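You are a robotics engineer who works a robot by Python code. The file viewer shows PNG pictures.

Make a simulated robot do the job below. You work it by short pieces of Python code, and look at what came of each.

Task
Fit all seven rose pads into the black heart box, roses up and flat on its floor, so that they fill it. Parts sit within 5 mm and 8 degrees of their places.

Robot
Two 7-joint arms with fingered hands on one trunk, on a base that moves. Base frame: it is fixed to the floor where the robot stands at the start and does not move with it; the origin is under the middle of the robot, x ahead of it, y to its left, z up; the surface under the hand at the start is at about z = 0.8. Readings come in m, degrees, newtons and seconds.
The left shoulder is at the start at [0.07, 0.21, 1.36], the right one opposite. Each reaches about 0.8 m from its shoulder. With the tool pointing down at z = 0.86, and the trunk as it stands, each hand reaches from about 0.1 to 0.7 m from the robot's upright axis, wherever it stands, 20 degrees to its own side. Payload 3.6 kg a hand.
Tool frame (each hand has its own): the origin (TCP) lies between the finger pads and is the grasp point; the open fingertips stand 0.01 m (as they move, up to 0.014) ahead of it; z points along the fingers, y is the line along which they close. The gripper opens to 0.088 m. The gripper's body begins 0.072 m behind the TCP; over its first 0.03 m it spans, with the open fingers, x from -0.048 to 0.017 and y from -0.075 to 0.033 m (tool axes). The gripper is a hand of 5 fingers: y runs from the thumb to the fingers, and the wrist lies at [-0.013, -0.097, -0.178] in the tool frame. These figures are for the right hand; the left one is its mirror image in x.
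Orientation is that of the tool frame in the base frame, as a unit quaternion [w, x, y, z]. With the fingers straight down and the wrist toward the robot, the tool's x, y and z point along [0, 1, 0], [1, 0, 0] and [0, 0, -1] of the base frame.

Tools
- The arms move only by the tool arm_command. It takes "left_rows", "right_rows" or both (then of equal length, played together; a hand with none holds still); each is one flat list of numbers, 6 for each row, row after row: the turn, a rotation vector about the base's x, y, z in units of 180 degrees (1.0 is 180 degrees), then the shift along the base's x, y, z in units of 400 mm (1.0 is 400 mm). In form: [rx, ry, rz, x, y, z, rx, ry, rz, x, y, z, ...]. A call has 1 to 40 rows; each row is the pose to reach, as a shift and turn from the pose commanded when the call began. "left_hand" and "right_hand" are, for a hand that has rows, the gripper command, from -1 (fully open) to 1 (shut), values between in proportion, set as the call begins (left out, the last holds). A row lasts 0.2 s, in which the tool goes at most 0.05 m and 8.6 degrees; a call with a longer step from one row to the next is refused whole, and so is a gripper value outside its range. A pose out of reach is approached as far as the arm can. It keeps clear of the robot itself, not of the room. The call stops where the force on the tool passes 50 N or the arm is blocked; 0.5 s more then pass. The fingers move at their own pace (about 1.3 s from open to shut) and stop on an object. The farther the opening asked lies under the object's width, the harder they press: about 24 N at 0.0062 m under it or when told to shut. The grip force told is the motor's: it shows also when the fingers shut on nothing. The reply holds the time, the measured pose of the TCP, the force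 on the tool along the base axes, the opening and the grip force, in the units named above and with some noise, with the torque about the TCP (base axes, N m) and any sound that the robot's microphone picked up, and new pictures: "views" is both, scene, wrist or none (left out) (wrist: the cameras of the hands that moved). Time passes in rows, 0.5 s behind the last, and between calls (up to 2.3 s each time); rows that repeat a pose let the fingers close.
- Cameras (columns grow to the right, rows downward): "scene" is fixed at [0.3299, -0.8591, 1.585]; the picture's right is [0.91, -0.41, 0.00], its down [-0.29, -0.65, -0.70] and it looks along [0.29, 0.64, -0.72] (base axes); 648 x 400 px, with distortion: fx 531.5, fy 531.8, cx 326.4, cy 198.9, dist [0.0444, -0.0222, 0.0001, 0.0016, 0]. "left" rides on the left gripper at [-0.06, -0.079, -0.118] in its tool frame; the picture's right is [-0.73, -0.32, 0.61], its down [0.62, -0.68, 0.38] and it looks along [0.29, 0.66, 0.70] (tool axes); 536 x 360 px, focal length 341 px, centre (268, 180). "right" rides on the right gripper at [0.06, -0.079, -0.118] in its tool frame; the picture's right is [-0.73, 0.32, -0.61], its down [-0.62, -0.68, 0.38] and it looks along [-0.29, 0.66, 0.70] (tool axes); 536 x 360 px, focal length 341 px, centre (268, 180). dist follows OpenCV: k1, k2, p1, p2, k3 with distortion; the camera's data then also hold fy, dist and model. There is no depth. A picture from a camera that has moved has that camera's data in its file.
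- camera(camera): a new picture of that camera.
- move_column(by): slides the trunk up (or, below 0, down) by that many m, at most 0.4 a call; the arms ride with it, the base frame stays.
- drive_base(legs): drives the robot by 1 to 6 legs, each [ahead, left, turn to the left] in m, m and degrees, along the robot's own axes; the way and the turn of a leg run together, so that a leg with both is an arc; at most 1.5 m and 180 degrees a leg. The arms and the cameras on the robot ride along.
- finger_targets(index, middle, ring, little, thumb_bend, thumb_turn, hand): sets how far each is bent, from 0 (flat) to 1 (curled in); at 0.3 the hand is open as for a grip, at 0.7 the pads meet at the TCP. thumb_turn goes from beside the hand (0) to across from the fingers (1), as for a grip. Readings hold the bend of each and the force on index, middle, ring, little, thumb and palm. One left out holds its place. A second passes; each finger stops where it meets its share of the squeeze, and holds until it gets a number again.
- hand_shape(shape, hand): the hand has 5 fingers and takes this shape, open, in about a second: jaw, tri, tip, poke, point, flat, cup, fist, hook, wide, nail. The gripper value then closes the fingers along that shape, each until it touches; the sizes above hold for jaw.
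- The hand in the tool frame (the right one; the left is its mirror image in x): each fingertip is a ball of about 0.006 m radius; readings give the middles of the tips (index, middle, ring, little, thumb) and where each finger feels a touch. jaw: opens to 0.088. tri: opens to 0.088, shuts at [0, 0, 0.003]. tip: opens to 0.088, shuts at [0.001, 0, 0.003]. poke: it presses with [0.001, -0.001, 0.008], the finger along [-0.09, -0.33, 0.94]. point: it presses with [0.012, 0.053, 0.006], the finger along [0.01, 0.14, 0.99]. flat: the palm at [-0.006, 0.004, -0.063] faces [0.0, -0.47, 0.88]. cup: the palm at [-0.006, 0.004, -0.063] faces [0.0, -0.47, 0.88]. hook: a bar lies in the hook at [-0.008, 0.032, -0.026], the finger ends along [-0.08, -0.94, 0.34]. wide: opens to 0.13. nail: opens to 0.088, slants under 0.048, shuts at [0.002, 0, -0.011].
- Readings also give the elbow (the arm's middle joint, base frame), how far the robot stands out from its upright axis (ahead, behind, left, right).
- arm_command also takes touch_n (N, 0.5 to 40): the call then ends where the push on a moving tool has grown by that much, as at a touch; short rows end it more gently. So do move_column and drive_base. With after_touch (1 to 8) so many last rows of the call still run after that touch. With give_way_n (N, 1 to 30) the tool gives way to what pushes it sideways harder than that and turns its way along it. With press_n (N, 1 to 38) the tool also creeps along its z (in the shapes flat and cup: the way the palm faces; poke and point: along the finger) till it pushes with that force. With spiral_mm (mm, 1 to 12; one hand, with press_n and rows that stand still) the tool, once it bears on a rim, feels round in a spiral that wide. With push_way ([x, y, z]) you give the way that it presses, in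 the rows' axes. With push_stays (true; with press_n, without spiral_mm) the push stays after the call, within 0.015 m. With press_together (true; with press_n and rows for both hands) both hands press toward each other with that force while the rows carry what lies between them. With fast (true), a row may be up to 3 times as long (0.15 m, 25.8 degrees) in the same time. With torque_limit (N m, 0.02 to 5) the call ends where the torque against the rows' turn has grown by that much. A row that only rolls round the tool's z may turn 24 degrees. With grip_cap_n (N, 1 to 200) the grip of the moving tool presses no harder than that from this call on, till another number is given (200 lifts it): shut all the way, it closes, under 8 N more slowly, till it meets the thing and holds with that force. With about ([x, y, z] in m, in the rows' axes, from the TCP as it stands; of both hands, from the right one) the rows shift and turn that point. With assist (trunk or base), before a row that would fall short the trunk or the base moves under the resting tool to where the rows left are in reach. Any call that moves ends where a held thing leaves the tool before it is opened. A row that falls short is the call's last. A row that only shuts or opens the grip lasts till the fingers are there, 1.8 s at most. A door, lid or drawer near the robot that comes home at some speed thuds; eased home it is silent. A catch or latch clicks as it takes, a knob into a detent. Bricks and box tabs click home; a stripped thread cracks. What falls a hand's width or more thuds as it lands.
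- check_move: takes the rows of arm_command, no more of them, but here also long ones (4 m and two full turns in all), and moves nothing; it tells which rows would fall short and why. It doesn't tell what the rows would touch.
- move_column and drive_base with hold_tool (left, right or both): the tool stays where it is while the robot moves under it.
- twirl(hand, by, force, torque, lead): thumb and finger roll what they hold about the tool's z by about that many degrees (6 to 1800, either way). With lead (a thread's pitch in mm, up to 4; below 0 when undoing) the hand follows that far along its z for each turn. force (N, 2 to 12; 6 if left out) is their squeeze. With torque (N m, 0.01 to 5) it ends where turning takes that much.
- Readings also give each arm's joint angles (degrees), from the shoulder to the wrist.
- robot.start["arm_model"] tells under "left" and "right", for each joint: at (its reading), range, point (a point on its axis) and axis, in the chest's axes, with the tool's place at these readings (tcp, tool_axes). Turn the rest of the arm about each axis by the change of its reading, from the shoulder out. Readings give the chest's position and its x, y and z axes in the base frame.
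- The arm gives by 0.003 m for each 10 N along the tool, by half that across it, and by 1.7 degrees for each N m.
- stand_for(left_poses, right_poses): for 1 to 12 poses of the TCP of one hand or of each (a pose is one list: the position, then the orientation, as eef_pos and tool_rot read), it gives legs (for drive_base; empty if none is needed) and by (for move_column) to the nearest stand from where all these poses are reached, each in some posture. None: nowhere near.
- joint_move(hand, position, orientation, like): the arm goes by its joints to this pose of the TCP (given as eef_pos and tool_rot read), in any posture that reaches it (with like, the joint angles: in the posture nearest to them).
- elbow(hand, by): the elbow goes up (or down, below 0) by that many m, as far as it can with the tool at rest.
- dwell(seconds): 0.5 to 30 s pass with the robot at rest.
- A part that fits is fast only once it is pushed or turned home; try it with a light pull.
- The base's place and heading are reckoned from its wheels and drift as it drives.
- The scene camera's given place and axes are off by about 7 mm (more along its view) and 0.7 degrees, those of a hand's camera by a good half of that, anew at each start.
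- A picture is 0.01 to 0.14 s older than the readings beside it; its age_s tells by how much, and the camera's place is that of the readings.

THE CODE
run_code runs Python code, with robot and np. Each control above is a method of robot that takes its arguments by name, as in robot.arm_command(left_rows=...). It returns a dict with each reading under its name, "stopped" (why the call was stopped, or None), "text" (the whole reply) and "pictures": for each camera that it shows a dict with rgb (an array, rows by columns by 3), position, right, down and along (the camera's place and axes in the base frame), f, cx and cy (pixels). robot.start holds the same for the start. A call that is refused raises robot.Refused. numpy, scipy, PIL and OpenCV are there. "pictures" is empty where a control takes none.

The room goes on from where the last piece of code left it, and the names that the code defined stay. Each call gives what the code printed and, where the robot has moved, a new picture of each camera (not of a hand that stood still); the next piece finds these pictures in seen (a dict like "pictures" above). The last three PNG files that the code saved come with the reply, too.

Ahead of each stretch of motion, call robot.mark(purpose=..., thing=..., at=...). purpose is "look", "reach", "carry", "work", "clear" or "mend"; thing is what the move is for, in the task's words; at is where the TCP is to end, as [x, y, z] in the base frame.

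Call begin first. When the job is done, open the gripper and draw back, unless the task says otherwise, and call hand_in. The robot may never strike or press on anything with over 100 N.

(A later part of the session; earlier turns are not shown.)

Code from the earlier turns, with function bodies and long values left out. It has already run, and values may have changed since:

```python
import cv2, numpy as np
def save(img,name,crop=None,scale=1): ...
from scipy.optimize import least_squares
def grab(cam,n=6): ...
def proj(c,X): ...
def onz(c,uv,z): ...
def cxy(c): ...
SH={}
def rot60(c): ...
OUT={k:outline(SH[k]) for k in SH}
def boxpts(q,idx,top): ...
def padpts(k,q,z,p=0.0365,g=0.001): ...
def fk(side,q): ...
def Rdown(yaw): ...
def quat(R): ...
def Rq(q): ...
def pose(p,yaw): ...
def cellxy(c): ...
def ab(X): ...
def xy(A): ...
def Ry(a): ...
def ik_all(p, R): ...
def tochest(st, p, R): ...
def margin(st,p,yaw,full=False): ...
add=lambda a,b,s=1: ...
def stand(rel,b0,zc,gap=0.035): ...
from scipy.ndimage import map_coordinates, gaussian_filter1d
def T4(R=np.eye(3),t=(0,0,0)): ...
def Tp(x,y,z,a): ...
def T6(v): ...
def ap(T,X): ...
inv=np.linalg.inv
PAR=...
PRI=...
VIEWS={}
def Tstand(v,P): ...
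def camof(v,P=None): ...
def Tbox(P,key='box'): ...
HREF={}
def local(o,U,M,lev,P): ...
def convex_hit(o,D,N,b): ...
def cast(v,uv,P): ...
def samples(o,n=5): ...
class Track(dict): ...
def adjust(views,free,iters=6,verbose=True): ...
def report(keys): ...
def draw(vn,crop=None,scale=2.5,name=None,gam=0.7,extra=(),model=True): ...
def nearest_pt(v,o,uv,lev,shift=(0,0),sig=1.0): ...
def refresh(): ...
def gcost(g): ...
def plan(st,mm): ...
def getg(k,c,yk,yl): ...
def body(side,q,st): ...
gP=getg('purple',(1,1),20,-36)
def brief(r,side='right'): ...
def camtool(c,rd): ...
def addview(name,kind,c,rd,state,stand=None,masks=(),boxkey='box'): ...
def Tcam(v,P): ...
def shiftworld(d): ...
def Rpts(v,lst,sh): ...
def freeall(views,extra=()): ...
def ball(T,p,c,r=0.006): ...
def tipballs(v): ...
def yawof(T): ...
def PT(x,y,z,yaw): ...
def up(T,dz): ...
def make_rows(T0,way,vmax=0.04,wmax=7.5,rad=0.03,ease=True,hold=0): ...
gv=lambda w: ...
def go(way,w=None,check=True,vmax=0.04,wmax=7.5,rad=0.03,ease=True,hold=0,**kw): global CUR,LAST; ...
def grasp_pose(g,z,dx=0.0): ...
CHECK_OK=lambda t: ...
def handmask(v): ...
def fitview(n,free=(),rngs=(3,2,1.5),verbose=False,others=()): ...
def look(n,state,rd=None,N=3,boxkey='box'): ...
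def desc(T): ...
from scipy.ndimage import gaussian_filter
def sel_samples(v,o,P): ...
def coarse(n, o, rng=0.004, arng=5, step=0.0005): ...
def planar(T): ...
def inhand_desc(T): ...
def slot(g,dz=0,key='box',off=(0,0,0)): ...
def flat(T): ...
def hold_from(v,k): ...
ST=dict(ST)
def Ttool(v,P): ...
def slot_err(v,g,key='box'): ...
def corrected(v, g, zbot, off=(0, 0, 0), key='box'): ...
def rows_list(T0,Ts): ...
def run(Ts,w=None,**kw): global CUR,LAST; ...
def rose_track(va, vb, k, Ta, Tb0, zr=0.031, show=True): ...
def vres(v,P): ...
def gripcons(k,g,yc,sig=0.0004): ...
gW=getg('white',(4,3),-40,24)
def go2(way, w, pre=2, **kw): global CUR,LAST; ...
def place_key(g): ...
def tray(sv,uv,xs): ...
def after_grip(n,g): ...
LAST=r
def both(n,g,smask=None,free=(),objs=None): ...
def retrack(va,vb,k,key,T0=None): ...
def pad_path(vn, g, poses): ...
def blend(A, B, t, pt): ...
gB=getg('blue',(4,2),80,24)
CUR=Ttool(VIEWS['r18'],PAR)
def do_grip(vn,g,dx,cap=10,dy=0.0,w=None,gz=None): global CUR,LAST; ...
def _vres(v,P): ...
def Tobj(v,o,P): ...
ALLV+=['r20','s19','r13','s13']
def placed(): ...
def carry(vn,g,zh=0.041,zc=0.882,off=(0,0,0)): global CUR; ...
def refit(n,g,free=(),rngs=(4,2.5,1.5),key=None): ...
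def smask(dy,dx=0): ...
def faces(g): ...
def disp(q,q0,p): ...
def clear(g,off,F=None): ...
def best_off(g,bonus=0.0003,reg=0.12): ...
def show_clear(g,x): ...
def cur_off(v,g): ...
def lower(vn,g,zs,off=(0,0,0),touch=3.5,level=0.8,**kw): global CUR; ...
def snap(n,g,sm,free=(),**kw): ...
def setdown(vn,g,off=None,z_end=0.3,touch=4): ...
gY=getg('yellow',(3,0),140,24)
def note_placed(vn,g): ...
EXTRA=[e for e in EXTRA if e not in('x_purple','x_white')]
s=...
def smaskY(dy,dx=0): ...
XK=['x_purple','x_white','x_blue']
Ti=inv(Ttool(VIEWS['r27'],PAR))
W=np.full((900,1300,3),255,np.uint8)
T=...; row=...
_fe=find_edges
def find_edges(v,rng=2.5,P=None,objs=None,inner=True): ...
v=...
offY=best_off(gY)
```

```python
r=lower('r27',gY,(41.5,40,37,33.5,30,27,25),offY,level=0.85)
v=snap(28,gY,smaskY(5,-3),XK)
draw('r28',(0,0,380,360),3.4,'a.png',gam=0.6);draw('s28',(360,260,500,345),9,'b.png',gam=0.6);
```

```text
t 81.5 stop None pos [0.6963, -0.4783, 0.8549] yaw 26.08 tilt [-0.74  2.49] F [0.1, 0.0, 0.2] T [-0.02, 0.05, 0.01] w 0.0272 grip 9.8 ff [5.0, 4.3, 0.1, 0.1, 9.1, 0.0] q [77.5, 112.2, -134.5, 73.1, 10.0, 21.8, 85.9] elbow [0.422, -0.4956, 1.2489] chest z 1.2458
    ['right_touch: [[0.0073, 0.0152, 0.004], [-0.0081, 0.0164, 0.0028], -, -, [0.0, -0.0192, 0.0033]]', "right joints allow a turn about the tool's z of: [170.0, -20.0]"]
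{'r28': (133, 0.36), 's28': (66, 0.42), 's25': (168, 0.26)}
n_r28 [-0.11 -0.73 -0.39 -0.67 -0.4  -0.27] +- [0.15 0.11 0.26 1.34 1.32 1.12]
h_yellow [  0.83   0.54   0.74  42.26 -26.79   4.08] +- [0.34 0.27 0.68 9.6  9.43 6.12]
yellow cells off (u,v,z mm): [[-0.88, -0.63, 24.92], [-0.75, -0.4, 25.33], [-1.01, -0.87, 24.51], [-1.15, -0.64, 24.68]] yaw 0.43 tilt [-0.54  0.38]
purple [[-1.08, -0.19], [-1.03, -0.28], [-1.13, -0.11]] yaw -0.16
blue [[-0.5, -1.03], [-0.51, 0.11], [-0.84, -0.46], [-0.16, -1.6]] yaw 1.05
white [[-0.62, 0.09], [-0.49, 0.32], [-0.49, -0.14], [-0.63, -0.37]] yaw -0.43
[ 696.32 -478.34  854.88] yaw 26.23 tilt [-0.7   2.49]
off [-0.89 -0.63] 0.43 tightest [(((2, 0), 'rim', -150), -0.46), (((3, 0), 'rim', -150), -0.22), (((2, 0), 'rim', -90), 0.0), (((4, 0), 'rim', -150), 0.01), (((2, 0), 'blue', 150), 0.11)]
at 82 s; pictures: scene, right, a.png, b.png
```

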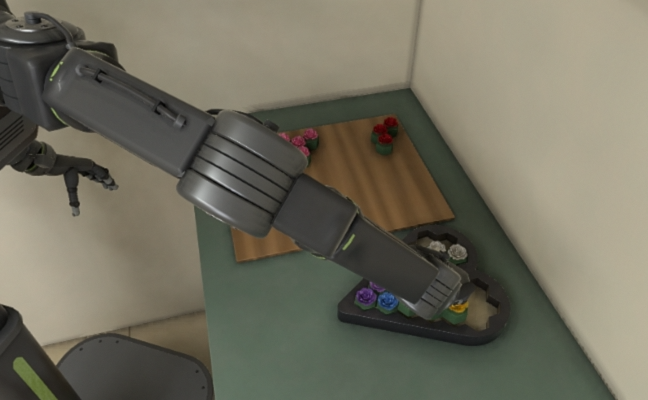

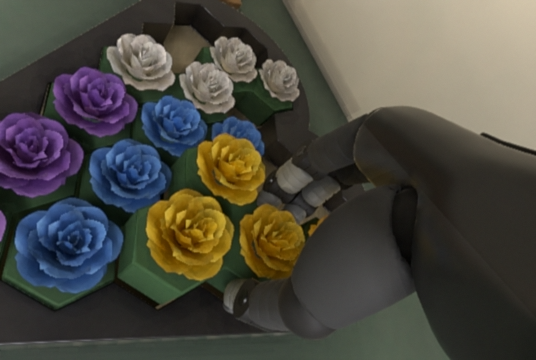

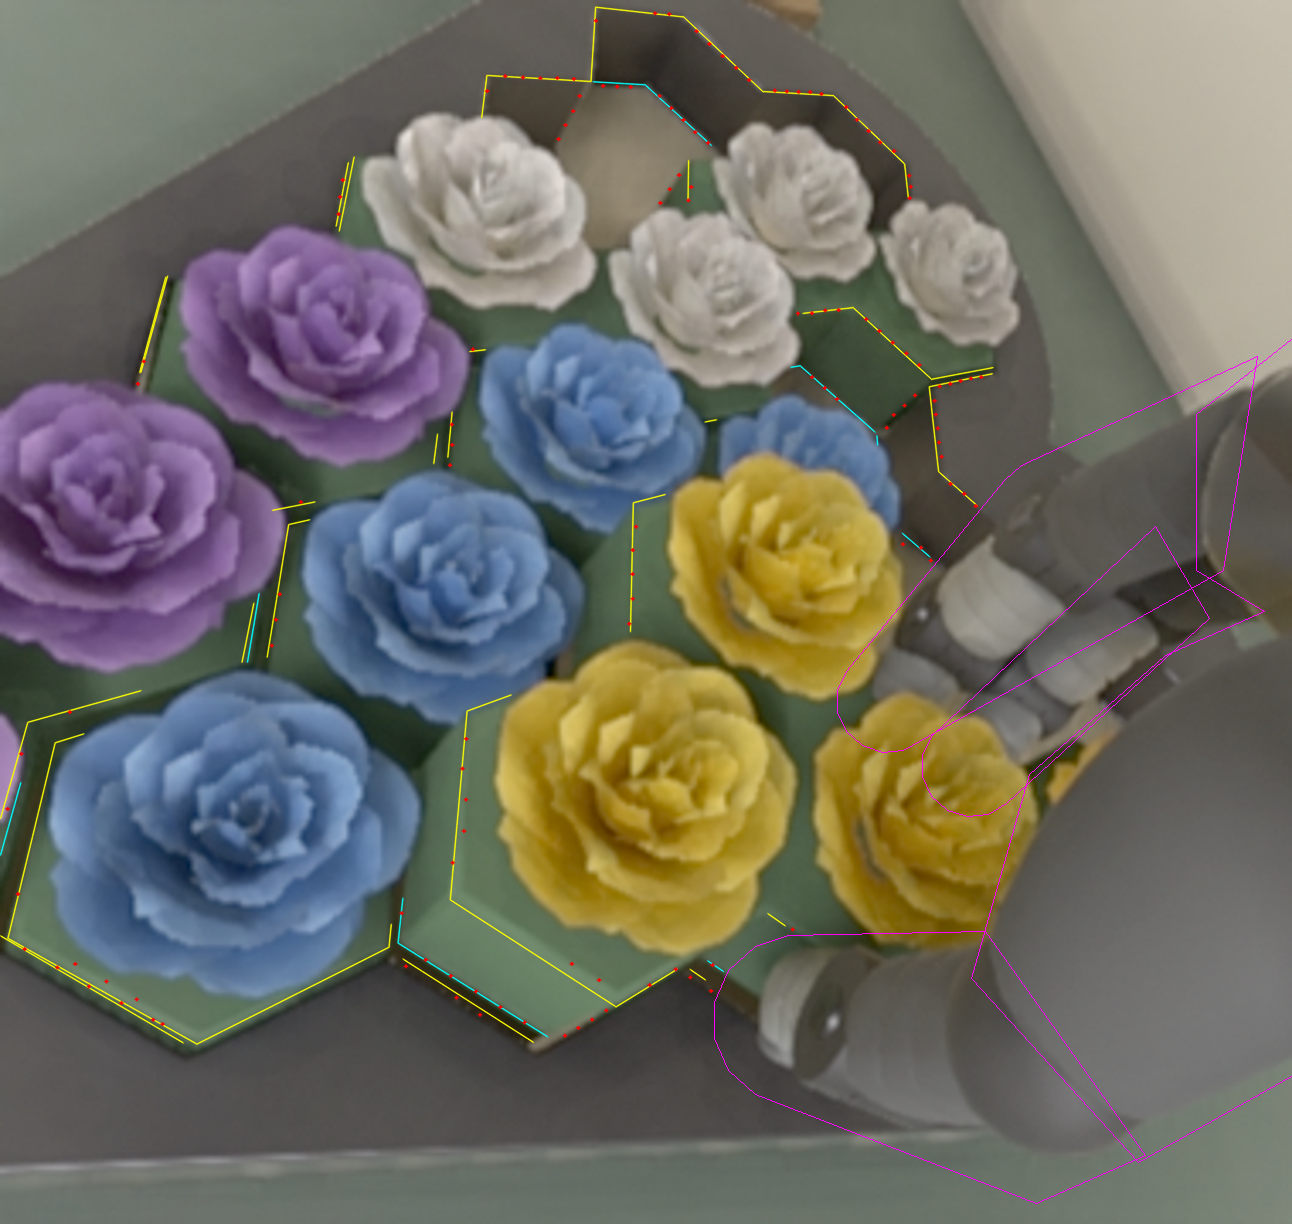

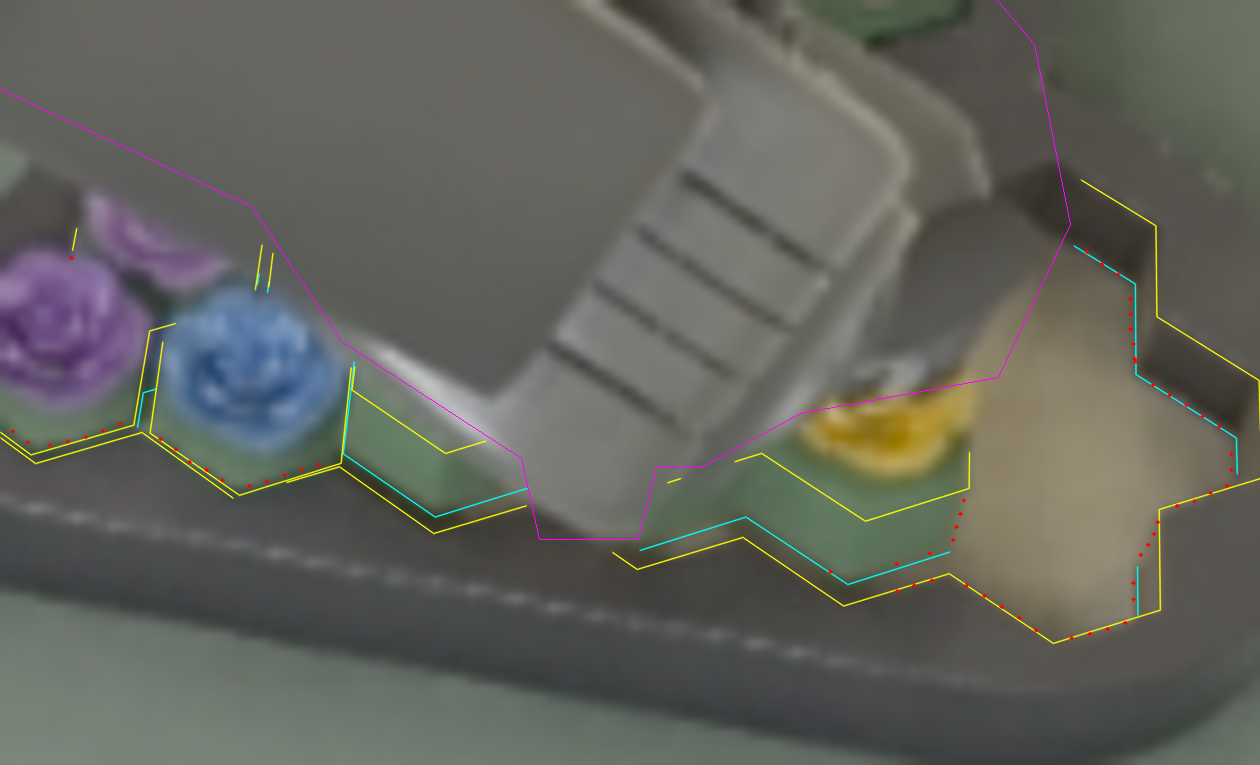

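```python
adjust(['r27','s27','s25'],['n_r27','h_yellow']+XK,verbose=False);placed()
v=VIEWS['r28'];find_edges(v,1.5);v['E'].pop('blue',None);adjust(['r28'],['n_r28']);slot_err(v,gY)
offY=best_off(gY);offY[0]+=0.0002
r=lower('r28',gY,(24.8,24,22.8,21.6,20.4,19.2,18,16.8,15.5),offY,touch=2.5,level=0.0)
v=snap(29,gY,smaskY(8,-3))
draw('r29',(0,0,380,360),3.4,'a.png',gam=0.6);draw('s29',(360,260,500,345),9,'b.png',gam=0.6);
```

```text
purple [[-1.0, -0.17], [-1.02, -0.13], [-0.98, -0.2]] yaw 0.06
blue [[-0.05, -0.62], [-0.05, 0.21], [-0.29, -0.2], [0.19, -1.03]] yaw 0.76
white [[-0.62, 0.47], [-0.37, 0.89], [-0.38, 0.05], [-0.62, -0.37]] yaw -0.77
{'r28': (124, 0.32)}
yellow cells off (u,v,z mm): [[-1.06, -0.67, 25.25], [-0.98, -0.52, 25.64], [-1.14, -0.82, 24.85], [-1.23, -0.68, 24.96]] yaw 0.27 tilt [-0.46  0.45]
off [0.47 0.2 ] 0.28 tightest [(((2, 0), 'blue', 90), 0.59), (((3, 1), 'blue', 90), 0.85), (((2, 0), 'blue', 150), 0.87), (((2, 0), 'rim', -90), 0.93), (((3, 1), 'blue', 30), 0.95)]
t 83.7 stop None pos [0.6977, -0.4785, 0.8461] yaw 26.08 tilt [-0.71  2.33] F [-0.2, 0.6, -1.0] T [0.03, -0.02, 0.0] w 0.0272 grip 9.5 ff [5.2, 4.4, 0.0, 0.1, 9.3, 0.1] q [82.6, 111.6, -138.9, 71.3, 8.9, 21.8, 86.1] elbow [0.4229, -0.4925, 1.2385] chest z 1.2463
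    ['right_touch: [[0.0071, 0.0164, 0.004], [-0.008, 0.0162, 0.0026], -, -, [-0.0001, -0.0191, 0.0026]]', "right joints allow a turn about the tool's z of: [170.0, -10.0]"]
{'r29': (107, 0.4), 's29': (83, 0.51), 's25': (168, 0.25)}
n_r29 [-0.02 -0.33 -0.55 -0.71  0.22 -0.92] +- [0.1  0.1  0.25 1.32 1.34 0.97]
h_yellow [ 0.12  2.03 -0.29 32.1  30.01  3.6 ] +- [ 0.67  0.61  0.91 18.01 13.19 13.86]
yellow cells off (u,v,z mm): [[2.11, 0.21, 14.05], [2.18, 0.34, 14.14], [2.03, 0.07, 13.96], [1.92, 0.17, 15.73]] yaw 0.25 tilt [-1.7  -2.69]
purple [[-1.0, -0.17], [-1.02, -0.13], [-0.98, -0.2]] yaw 0.06
blue [[-0.05, -0.62], [-0.05, 0.21], [-0.29, -0.2], [0.19, -1.03]] yaw 0.76
white [[-0.62, 0.47], [-0.37, 0.89], [-0.38, 0.05], [-0.62, -0.37]] yaw -0.77
[ 697.73 -477.52  845.07] yaw 26.12 tilt [-0.65  2.44]
off [2.1  0.21] 0.25 tightest [(((3, 1), 'blue', 30), -0.48), (((2, 0), 'blue', 90), 0.55), (((3, 1), 'blue', 90), 0.82), (((2, 0), 'rim', -90), 0.97), (((3, 0), 'rim', -90), 1.11)]
at 84 s; pictures: scene, right, a.png, b.png
```

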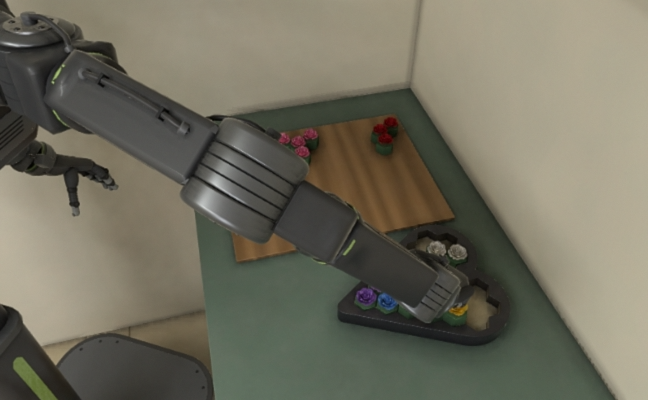

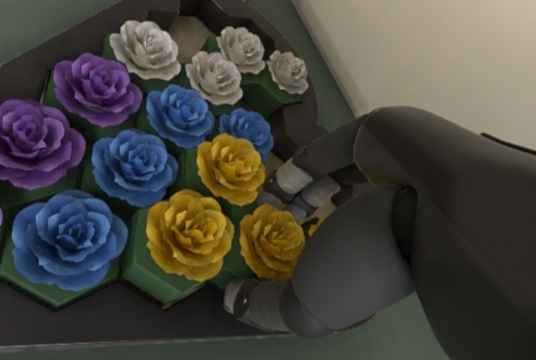

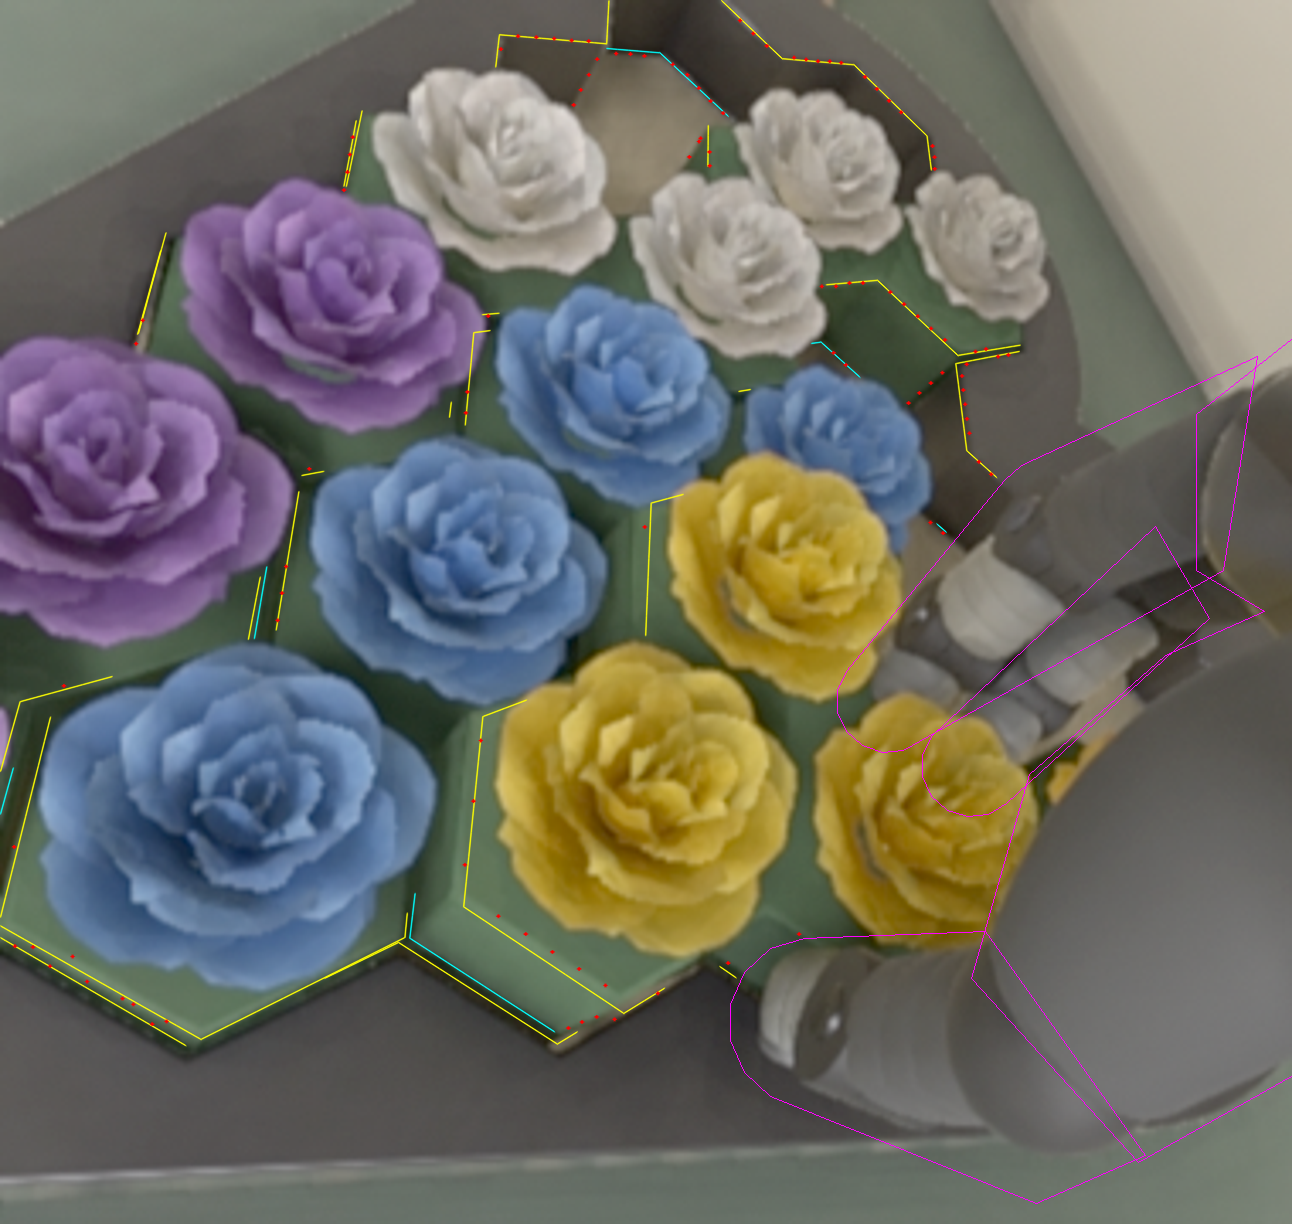

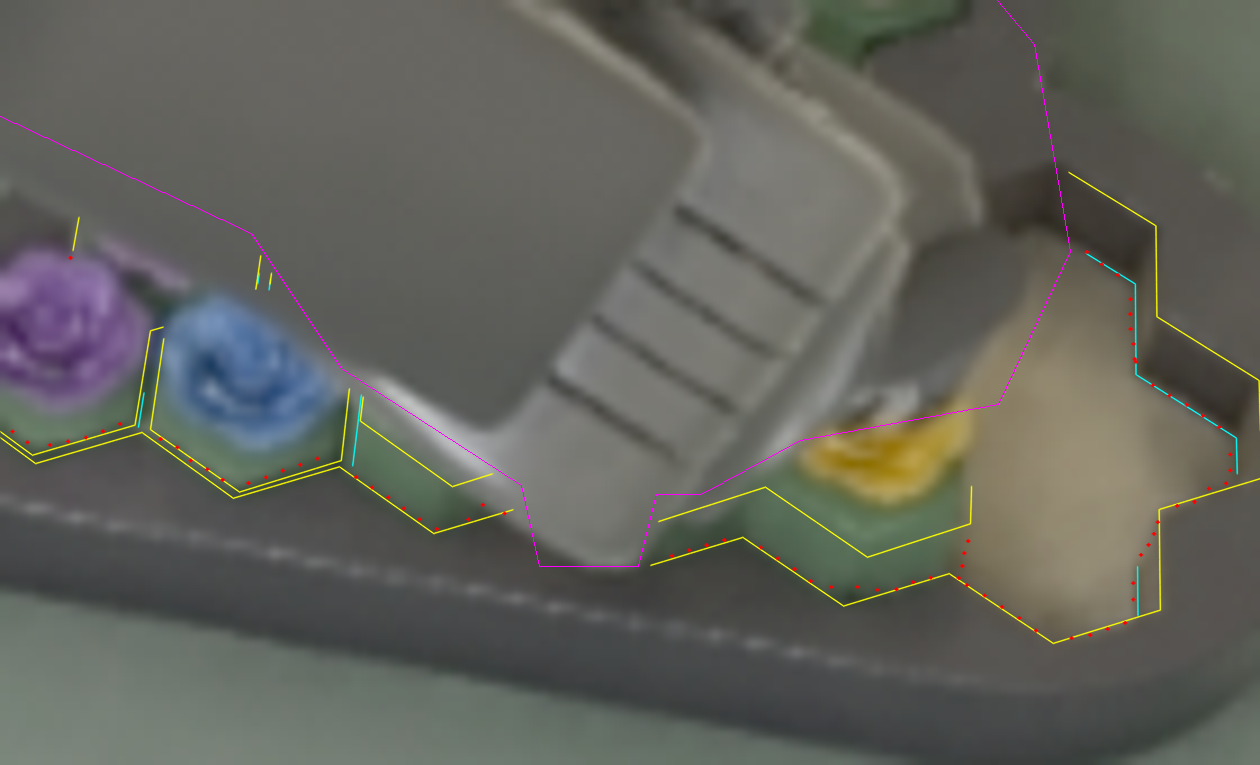

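```python
def rose_shift(va,vb,k):
    # pixel shift of each rose of the held pad between two hand pictures
    va,vb=VIEWS[va],VIEWS[vb];c=camof(va);T=Tobj(va,k,PAR);out=[]
    for C in cxy(SH[k])*0.036:
        uv=proj(c,ap(T,np.r_[C,0.031]))[0];x,y=int(uv[0]),int(uv[1]);h=20
        hm=np.zeros((360,536),np.uint8)
        for pl in va['masks']: cv2.fillPoly(hm,[np.array(pl,np.int32)],1)
        if not(h+13<x<523-h and h+13<y<347-h) or hm[y,x]: out.append(None);continue
        f=lambda I:(lambda l:l-gaussian_filter(l,4))(np.log(I.mean(2)+8)).astype(np.float32)
        R=cv2.matchTemplate(f(vb['img'])[y-h-12:y+h+12,x-h-12:x+h+12],f(va['img'])[y-h:y+h,x-h:x+h],cv2.TM_CCOEFF_NORMED);j,i=np.unravel_index(R.argmax(),R.shape)
        sp=lambda a,b,c:0.5*(a-c)/(a-2*b+c)
        d=(i-12+(sp(*R[j,i-1:i+2]) if 0<i<24 else 0),j-12+(sp(*R[j-1:j+2,i]) if 0<j<24 else 0));out.append((round(float(d[0]),1),round(float(d[1]),1),round(float(R.max()),2)))
    print('rose shift px',out);return out
def snap2(n,g,ref):
    # the pad's pose in the hand is kept; the hand's pose is fitted on the box and the placed pads
    v=VIEWS.get('r%d'%n) or look('r%d'%n,ST);PAR['n_r%d'%n]=np.zeros(6)
    for rng in (4,2.5,1.5): find_edges(v,rng,inner=rng<2,objs=['box']+[o for o in ST if ST[o][0]=='x']);v['E'].pop(g['k'],None);adjust(['r%d'%n],['n_r%d'%n],verbose=rng<2)
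    rose_shift(ref,'r%d'%n,g['k']);report(['n_r%d'%n]);slot_err(v,g);print(desc(Ttool(v,PAR)));show_clear(g,cur_off(v,g));return v
adjust(['r27','s27'],['n_r27','h_yellow'],verbose=False)
v=snap2(29,gY,'r27')
def tip_gap(v,rd=None):
    X=ap(Ttool(v,PAR),np.array((rd or LAST)['right_fingertips'])[[0,1,4]]);g=(X[:,2]-0.006-PAR['zf'][0]-PAR['hr'][0])*1000;print('tips over the rim (index, middle, thumb)',g.round(1));return g
gp=tip_gap(v);z0=slot_err(v,gY)[:,2].mean();z1=z0-gp[2]+1.0
r=lower('r29',gY,(z0*0.6+z1*0.4,z0*0.25+z1*0.75,z1,z1),(0.0001,0.0001,np.radians(0.2)),touch=3,level=0,grip_cap_n=3)
v=snap2(30,gY,'r27');tip_gap(v);print(r['right_fingertips'])
draw('r30',(0,0,380,360),3.4,'a.png',gam=0.6);
```

```text
{'r29': (98, 0.45)}
rose shift px [(0.1, 0.1, 0.97), None, (0.0, 0.7, 0.97), (-0.3, 0.3, 0.93)]
n_r29 [-0.29 -0.99 -0.78 -1.73  0.76 -0.86] +- [0.1  0.09 0.25 1.29 1.35 0.98]
yellow cells off (u,v,z mm): [[-0.03, -0.32, 15.61], [0.01, -0.22, 16.06], [-0.08, -0.41, 15.17], [-0.14, -0.32, 15.32]] yaw 0.16 tilt [-0.56  0.46]
[ 697.26 -478.06  845.28] yaw 26.11 tilt [-0.61  2.5 ]
off [-0.05 -0.31] 0.16 tightest [(((2, 0), 'rim', -90), 0.51), (((3, 0), 'rim', -90), 0.6), (((2, 0), 'rim', -150), 0.63), (((2, 0), 'blue', 150), 0.65), (((4, 0), 'rim', -90), 0.69)]
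tips over the rim (index, middle, thumb) [5.5 6.  5.3]
yellow cells off (u,v,z mm): [[-0.03, -0.32, 15.61], [0.01, -0.22, 16.06], [-0.08, -0.41, 15.17], [-0.14, -0.32, 15.32]] yaw 0.16 tilt [-0.56  0.46]
t 85.0 stop None pos [0.6997, -0.4765, 0.8408] yaw 26.08 tilt [-0.71  2.33] F [1.0, 0.1, -0.2] T [-0.03, -0.02, 0.06] w 0.0288 grip 3.1 ff [2.0, 1.6, 0.1, 0.1, 3.4, 0.1] q [84.4, 111.1, -140.8, 70.3, 9.5, 22.0, 85.5] elbow [0.4257, -0.4917, 1.23] chest z 1.2463
    ['right_touch: [[0.0068, 0.0163, 0.0038], [-0.0075, 0.0166, 0.0036], -, -, [-0.0011, -0.0191, 0.0027]]', "right joints allow a turn about the tool's z of: [170.0, -10.0]"]
{'r30': (104, 0.41)}
rose shift px [(1.0, 0.6, 0.89), None, (2.4, 1.8, 0.92), (0.3, 0.5, 0.89)]
n_r30 [-1.    0.31 -0.33  0.09  0.36  1.74] +- [0.09 0.08 0.21 1.21 1.32 0.92]
yellow cells off (u,v,z mm): [[2.27, 1.73, 10.23], [2.31, 1.81, 10.63], [2.23, 1.65, 9.82], [2.19, 1.73, 9.84]] yaw 0.14 tilt [-0.4   0.62]
[ 699.78 -476.16  839.89] yaw 26.09 tilt [-0.78  2.36]
off [2.26 1.73] 0.14 tightest [(((3, 1), 'blue', 30), -1.47), (((2, 0), 'blue', 90), -1.06), (((3, 1), 'blue', 90), -0.72), (((2, 0), 'blue', 150), 1.62), (((3, 1), 'blue', 150), 1.97)]
tips over the rim (index, middle, thumb) [0.  0.5 2. ]
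[[0.0076, 0.0204, 0.0043], [-0.0064, 0.0203, 0.0032], [-0.0213, -0.0047, -0.052], [-0.0293, -0.0067, -0.057], [-0.0013, -0.0241, 0.0017]]
at 85 s; pictures: scene, right, a.png
```

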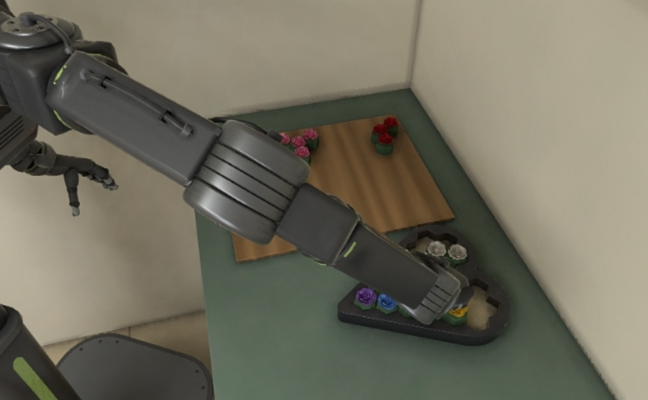

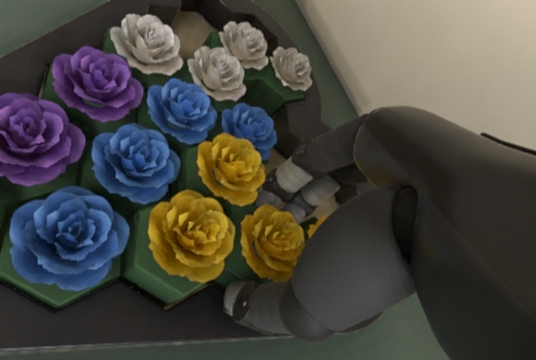

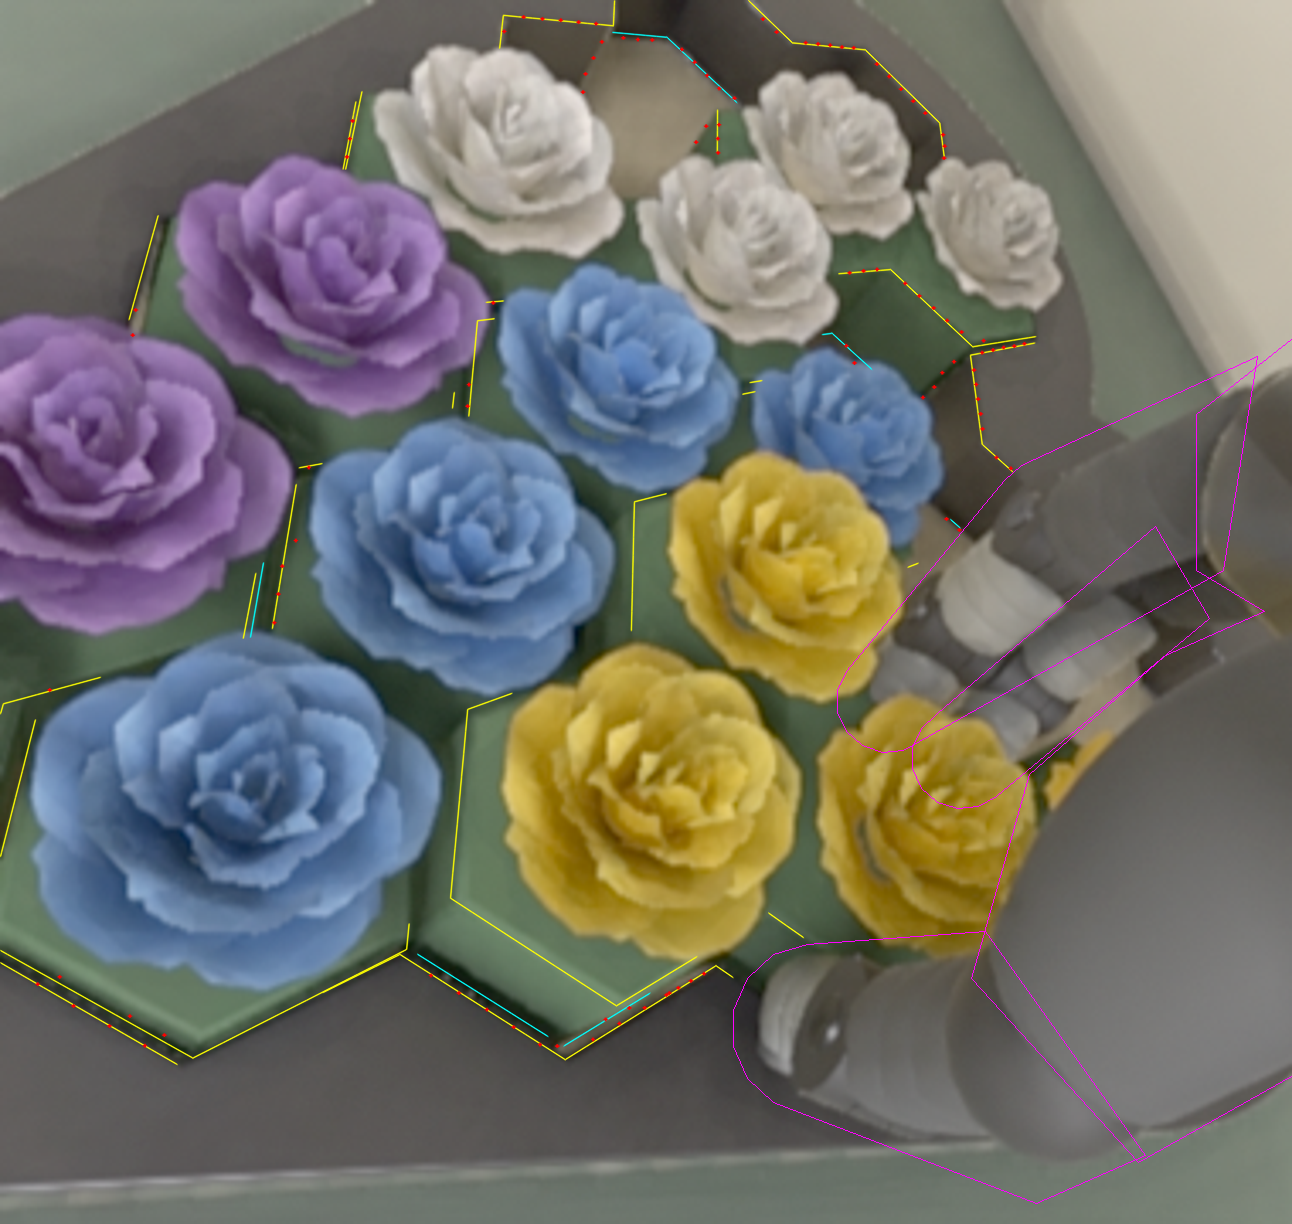

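```python
def rose_planar(va,vb,k,zr=0.030):
    va,vb=VIEWS[va],VIEWS[vb];Ta=Tobj(va,k,PAR);Tb0=Tobj(vb,k,PAR);ca,cb=camof(va),camof(vb)
    g=np.arange(-0.015,0.0151,0.0005);X,Y=np.meshgrid(g,g);m=X**2+Y**2<0.015**2
    pts=np.vstack([np.c_[X[m]+C[0],Y[m]+C[1],zr-0.004*((X[m]**2+Y[m]**2)/0.016**2-0.5)] for C in cxy(SH[k])*0.036])
    def okin(v,c,T):
        uv=proj(c,ap(T,pts));H,W=v['img'].shape[:2];ok=(uv[:,0]>5)&(uv[:,0]<W-5)&(uv[:,1]>5)&(uv[:,1]<H-5);uv[~ok]=10
        l,d=cast(v,uv,PAR);return ok&(d>np.linalg.norm(ap(T,pts)-c['position'],axis=1)-0.016),uv
    oa,uv=okin(va,ca,Ta);ob,_=okin(vb,cb,Tb0);pts,uv=pts[oa&ob],uv[oa&ob]
    if len(pts)<300: return None
    def feat(I,s): l=np.log(I+8).mean(2);return gaussian_filter(l-gaussian_filter(l,5),s)
    x=np.zeros(3);c0=np.r_[cxy(SH[k]).mean(0)*0.036,0];mk=lambda x:Tb0@T4(t=c0)@Tp(x[0],x[1],0,x[2])@T4(t=-c0)
    for s in (2.5,1):
        A=map_coordinates(feat(va['img'],s),[uv[:,1]-.5,uv[:,0]-.5],order=1);F=feat(vb['img'],s)
        f=lambda x:np.r_[(lambda q:map_coordinates(F,[q[:,1]-.5,q[:,0]-.5],order=1,mode='nearest'))(proj(cb,ap(mk(x),pts)))-A,x[2]*3]
        x=least_squares(f,x,x_scale=[.001,.001,.02],loss='soft_l1',f_scale=0.04).x
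    C=np.c_[cxy(SH[k])*0.036,np.zeros(len(SH[k]))];d=(ap(mk(x),C)-ap(Tb0,C))@Tbox(PAR)[:3,:3]*1000
    print(k,len(pts),'moved',d[:,:2].round(2).tolist());return mk(x)
for a,b in (('r28','r29'),('r29','r30')):
    print(a,b)
    for k in ('purple','white','blue','yellow'): T=rose_planar(a,b,k)
```

```text
r28 r29
purple 4871 moved [[-0.24, -0.19], [-0.18, -0.28], [-0.29, -0.09]]
white 11244 moved [[0.01, -0.37], [0.06, -0.3], [0.05, -0.45], [0.01, -0.52]]
blue 9563 moved [[-0.08, 0.06], [-0.08, -0.18], [-0.01, -0.06], [-0.15, 0.17]]
yellow 7240 moved [[0.02, -0.09], [0.1, 0.06], [-0.07, -0.23], [-0.15, -0.09]]
r29 r30
purple 4704 moved [[0.92, 1.23], [0.9, 1.27], [0.95, 1.19]]
white 11243 moved [[0.2, 0.86], [0.18, 0.82], [0.18, 0.9], [0.2, 0.94]]
blue 10536 moved [[0.95, 1.72], [0.94, 2.27], [0.79, 2.0], [1.12, 1.45]]
yellow 7204 moved [[0.64, -0.28], [0.85, 0.08], [0.44, -0.63], [0.24, -0.28]]
at 85 s; pictures: none, as the robot has not moved
```

```python
c,_=grab('scene',6);s=addview('s30','scene',c,LAST,ST,masks=smaskY(10,-2));s['toolview']='r30'
def scene_shift(a,b,pts,h=7):
    A,B=VIEWS[a]['img'],VIEWS[b]['img'];out={}
    for nm,(x,y,*hh) in pts.items():
        h_=hh[0] if hh else h;g=np.arange(-h_,h_+.1,0.5);X,Y=np.meshgrid(g+x,g+y);m=(X-x)**2+(Y-y)**2<=h_**2;X,Y=X[m],Y[m]
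        S_=lambda I,d:np.stack([map_coordinates(I[...,c],[Y+d[1]-.5,X+d[0]-.5],order=3) for c in range(3)],1)
        a_=S_(A,(0,0));r=least_squares(lambda d:(S_(B,d)*d[2]+d[3]-a_).ravel(),[0,0,1,0],diff_step=None,loss='soft_l1',f_scale=3);d=r.x[:2]
        c=camof(VIEWS[a]);w=(onz(c,[(x+d[0],y+d[1])],0.84)-onz(c,[(x,y)],0.84))[0]@Tbox(PAR)[:3,:3]*1000;out[nm]=w[:2].round(2).tolist()
    print(a,'->',b,out)
def rosepx(k,c): 
    i=[tuple(add(x,gg['h'])) for gg in [G_[k]] for x in rotn(SH[k],gg['rot'])].index(c);v=VIEWS['s25'];C=cxy(SH[k])[i]*0.036
    return tuple(proj(camof(v),ap(slot(G_[k]),np.r_[C,0.031]))[0])
def rotn(c,n):
    for _ in range(n): c=rot60(c)
    return c
G_={'purple':gP,'white':gW,'blue':gB,'yellow':gY}
pts={'P00':rosepx('purple',(0,0)),'B10':rosepx('blue',(1,0)),'W64':rosepx('white',(6,4)),'W54':rosepx('white',(5,4)),'boxtip':(342,315,9),'boxlobe':(497,325,14),'Y40':(458,312,6)}
scene_shift('s28','s29',pts);scene_shift('s29','s30',pts);scene_shift('s25','s30',pts)
v=VIEWS['r30'];keep=v['E']
for n in ('r29','r30'):
    v=VIEWS[n];find_edges(v,1.5,objs=['box']);v['E']={'box':v['E']['box']};adjust([n],['n_'+n]);print(n,desc(Ttool(v,PAR)))
draw('s30',(330,235,510,350),7,'b.png',gam=0.6);
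```

```text
s28 -> s29 {'P00': [0.0, -0.01], 'B10': [-0.03, 0.02], 'W64': [0.03, 0.03], 'W54': [-0.07, -0.04], 'boxtip': [-0.0, -0.0], 'boxlobe': [-0.01, 0.01], 'Y40': [-2.8, -4.54]}
s29 -> s30 {'P00': [-0.0, 0.0], 'B10': [-0.05, -0.12], 'W64': [-0.0, 0.0], 'W54': [0.09, 0.11], 'boxtip': [0.0, 0.01], 'boxlobe': [-0.0, 0.0], 'Y40': [-1.0, -2.22]}
s25 -> s30 {'P00': [0.0, -0.0], 'B10': [-0.02, -0.04], 'W64': [0.23, 0.34], 'W54': [0.03, -0.01], 'boxtip': [-0.02, 0.01], 'boxlobe': [-0.11, 0.03], 'Y40': [0.3, -0.28]}
{'r29': (67, 0.47)}
r29 [ 697.04 -478.05  845.24] yaw 26.02 tilt [-0.6   2.52]
{'r30': (75, 0.46)}
r30 [ 699.89 -476.3   839.91] yaw 26.13 tilt [-0.77  2.36]
at 85 s; pictures: b.png
```

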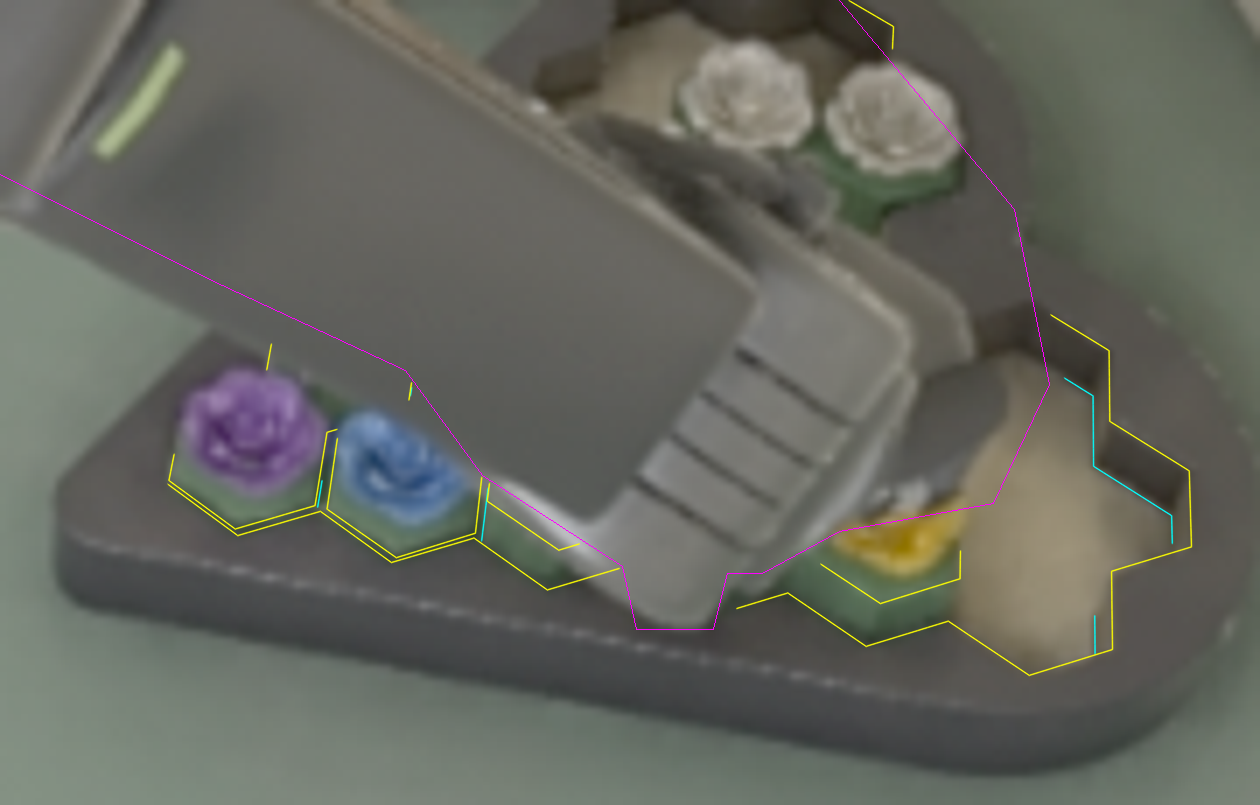

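```python
def cam_track(va,vb,ks,zr=0.030):
    va,vb=VIEWS[va],VIEWS[vb];ca=camof(va);g=np.arange(-0.015,0.0151,0.0006);X,Y=np.meshgrid(g,g);m=X**2+Y**2<0.015**2
    pts=np.vstack([ap(Tobj(va,k,PAR),np.c_[X[m]+C[0],Y[m]+C[1],zr-0.004*((X[m]**2+Y[m]**2)/0.016**2-0.5)]) for k in ks for C in cxy(SH[k])*0.036])
    def okin(v):
        c=camof(v);uv=proj(c,pts);ok=(uv[:,0]>6)&(uv[:,0]<530)&(uv[:,1]>6)&(uv[:,1]<354);uv[~ok]=10
        l,d=cast(v,uv,PAR);return ok&(d>np.linalg.norm(pts-c['position'],axis=1)-0.016),uv
    oa,uv=okin(va);ob,_=okin(vb);pts,uv=pts[oa&ob],uv[oa&ob];key='n_'+vb['name']
    def feat(I,s): l=np.log(I+8).mean(2);return gaussian_filter(l-gaussian_filter(l,5),s)
    x=PAR[key].copy()
    for s in (2.5,1):
        A=map_coordinates(feat(va['img'],s),[uv[:,1]-.5,uv[:,0]-.5],order=1);F=feat(vb['img'],s)
        def f(x):
            q=proj(camof(vb,{**PAR,key:x}),pts);return np.r_[map_coordinates(F,[q[:,1]-.5,q[:,0]-.5],order=1,mode='nearest')-A,np.repeat((x/PRI[key][1])*0.03,60)]
        x=least_squares(f,x,x_scale=[.001]*3+[.005]*3,loss='soft_l1',f_scale=0.06).x
    PAR[key]=x;print(vb['name'],'tracked',len(pts),desc(Ttool(vb,PAR)),(x*1000).round(2))
adjust(['r27','s27'],['n_r27','h_yellow'],verbose=False)
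for a,b in (('r27','r28'),('r28','r29'),('r29','r30')):
    cam_track(a,b,['purple','white']);slot_err(VIEWS[b],gY);print('   eef',VIEWS[b]['rd']['right_eef_pos'])
Tb_=rose_planar('r29','r30','blue');Ty_=rose_planar('r29','r30','yellow')
```

```text
r28 tracked 10947 [ 696.65 -477.71  854.48] yaw 26.15 tilt [-0.78  2.44] [ 0.29 -0.16  0.04  0.95 -0.65  1.31]
yellow cells off (u,v,z mm): [[-0.72, -0.05, 24.82], [-0.66, 0.06, 25.2], [-0.78, -0.16, 24.43], [-0.84, -0.05, 24.48]] yaw 0.19 tilt [-0.4   0.53]
   eef [0.6963, -0.4783, 0.8549]
r29 tracked 11203 [ 698.25 -476.9   844.46] yaw 26.16 tilt [-0.69  2.4 ] [ 0.28  0.4   0.08  0.23 -0.2  -1.54]
yellow cells off (u,v,z mm): [[0.83, 0.88, 14.79], [0.9, 1.0, 15.24], [0.77, 0.77, 14.35], [0.71, 0.88, 14.44]] yaw 0.21 tilt [-0.49  0.57]
   eef [0.6977, -0.4785, 0.8461]
r30 tracked 11065 [ 699.4  -476.67  840.11] yaw 26.18 tilt [-0.75  2.33] [-1.28 -0.26 -0.58 -0.23 -0.28  0.03]
yellow cells off (u,v,z mm): [[1.95, 1.18, 10.45], [2.02, 1.31, 10.89], [1.88, 1.05, 10.02], [1.8, 1.18, 10.05]] yaw 0.23 tilt [-0.44  0.64]
   eef [0.6997, -0.4765, 0.8408]
blue 10483 moved [[0.12, 0.23], [0.11, 0.77], [-0.04, 0.5], [0.28, -0.03]]
yellow 7204 moved [[0.64, -0.28], [0.85, 0.08], [0.44, -0.63], [0.24, -0.28]]
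at 85 s; pictures: none, as the robot has not moved
```

```python
def nudge(du,dv,dz=0,dyaw=0,steps=(0.5,0.85,1,1),about=None,**kw):
    d=Tbox(PAR)[:3,:3]@np.array([du,dv,dz])/1000;c=CUR[:3,3] if about is None else about
    return run([T4(t=c+d*f)@Tp(0,0,0,np.radians(dyaw*f))@T4(t=-c)@CUR for f in steps],**kw)
PAR['x_blue']=planar(inv(Tbox(PAR))@Tb_);PAR['x_blue'][2]%=2*np.pi
CUR=Ttool(VIEWS['r30'],PAR);HREF['h2_yellow']=inv(CUR)@Ty_;PAR['h2_yellow']=np.zeros(6);ST['yellow']='h2_yellow';VIEWS['r30']['state']['yellow']='h2_yellow'
robot.mark(purpose='carry',thing='yellow rose pad',at=[float(x) for x in CUR[:3,3]+[-0.0022,-0.0002,0]])
r=nudge(-2.2,-0.4,0.2)
v=look('r31',ST);cam_track('r30','r31',['purple','white']);rose_shift('r30','r31','yellow');slot_err(v,gY);placed();rose_planar('r30','r31','blue');tip_gap(v)
draw('r31',(0,0,380,360),3.4,'a.png',gam=0.6);
```

```text
t 85.9 stop None pos [0.6964, -0.4786, 0.8391] yaw 26.08 tilt [-0.71  2.33] F [0.8, -0.4, 0.3] T [0.0, 0.01, -0.01] w 0.0298 grip 3.2 ff [2.1, 1.5, 0.0, 0.0, 3.1, 0.0] q [84.2, 111.5, -140.6, 70.9, 9.4, 21.7, 85.3] elbow [0.424, -0.4922, 1.2338] chest z 1.2463
    ['right_touch: [[0.0075, 0.0155, 0.0039], [-0.0081, 0.0158, 0.0039], -, -, [-0.001, -0.0192, 0.0021]]', "right joints allow a turn about the tool's z of: [170.0, -10.0]"]
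r31 tracked 11081 [ 696.92 -477.01  839.82] yaw 26.12 tilt [-0.7   2.39] [-0.04 -0.21 -0.19 -0.18 -0.79 -1.63]
rose shift px [(-0.1, -0.2, 0.95), None, (-0.1, -1.3, 0.96), (0.2, -0.3, 0.95)]
yellow cells off (u,v,z mm): [[0.16, 0.39, 10.16], [0.41, 0.83, 10.6], [-0.09, -0.06, 9.73], [-0.35, 0.38, 9.8]] yaw 0.82 tilt [-0.48  0.58]
purple [[-1.0, -0.17], [-1.02, -0.13], [-0.98, -0.2]] yaw 0.06
blue [[0.07, -0.39], [0.05, 0.98], [-0.33, 0.29], [0.47, -1.07]] yaw 1.26
white [[-0.62, 0.47], [-0.37, 0.89], [-0.38, 0.05], [-0.62, -0.37]] yaw -0.77
blue 10824 moved [[-0.33, 0.16], [-0.32, -0.4], [-0.17, -0.12], [-0.5, 0.43]]
tips over the rim (index, middle, thumb) [-0.  -0.3  1.9]
at 86 s; pictures: scene, a.png
```

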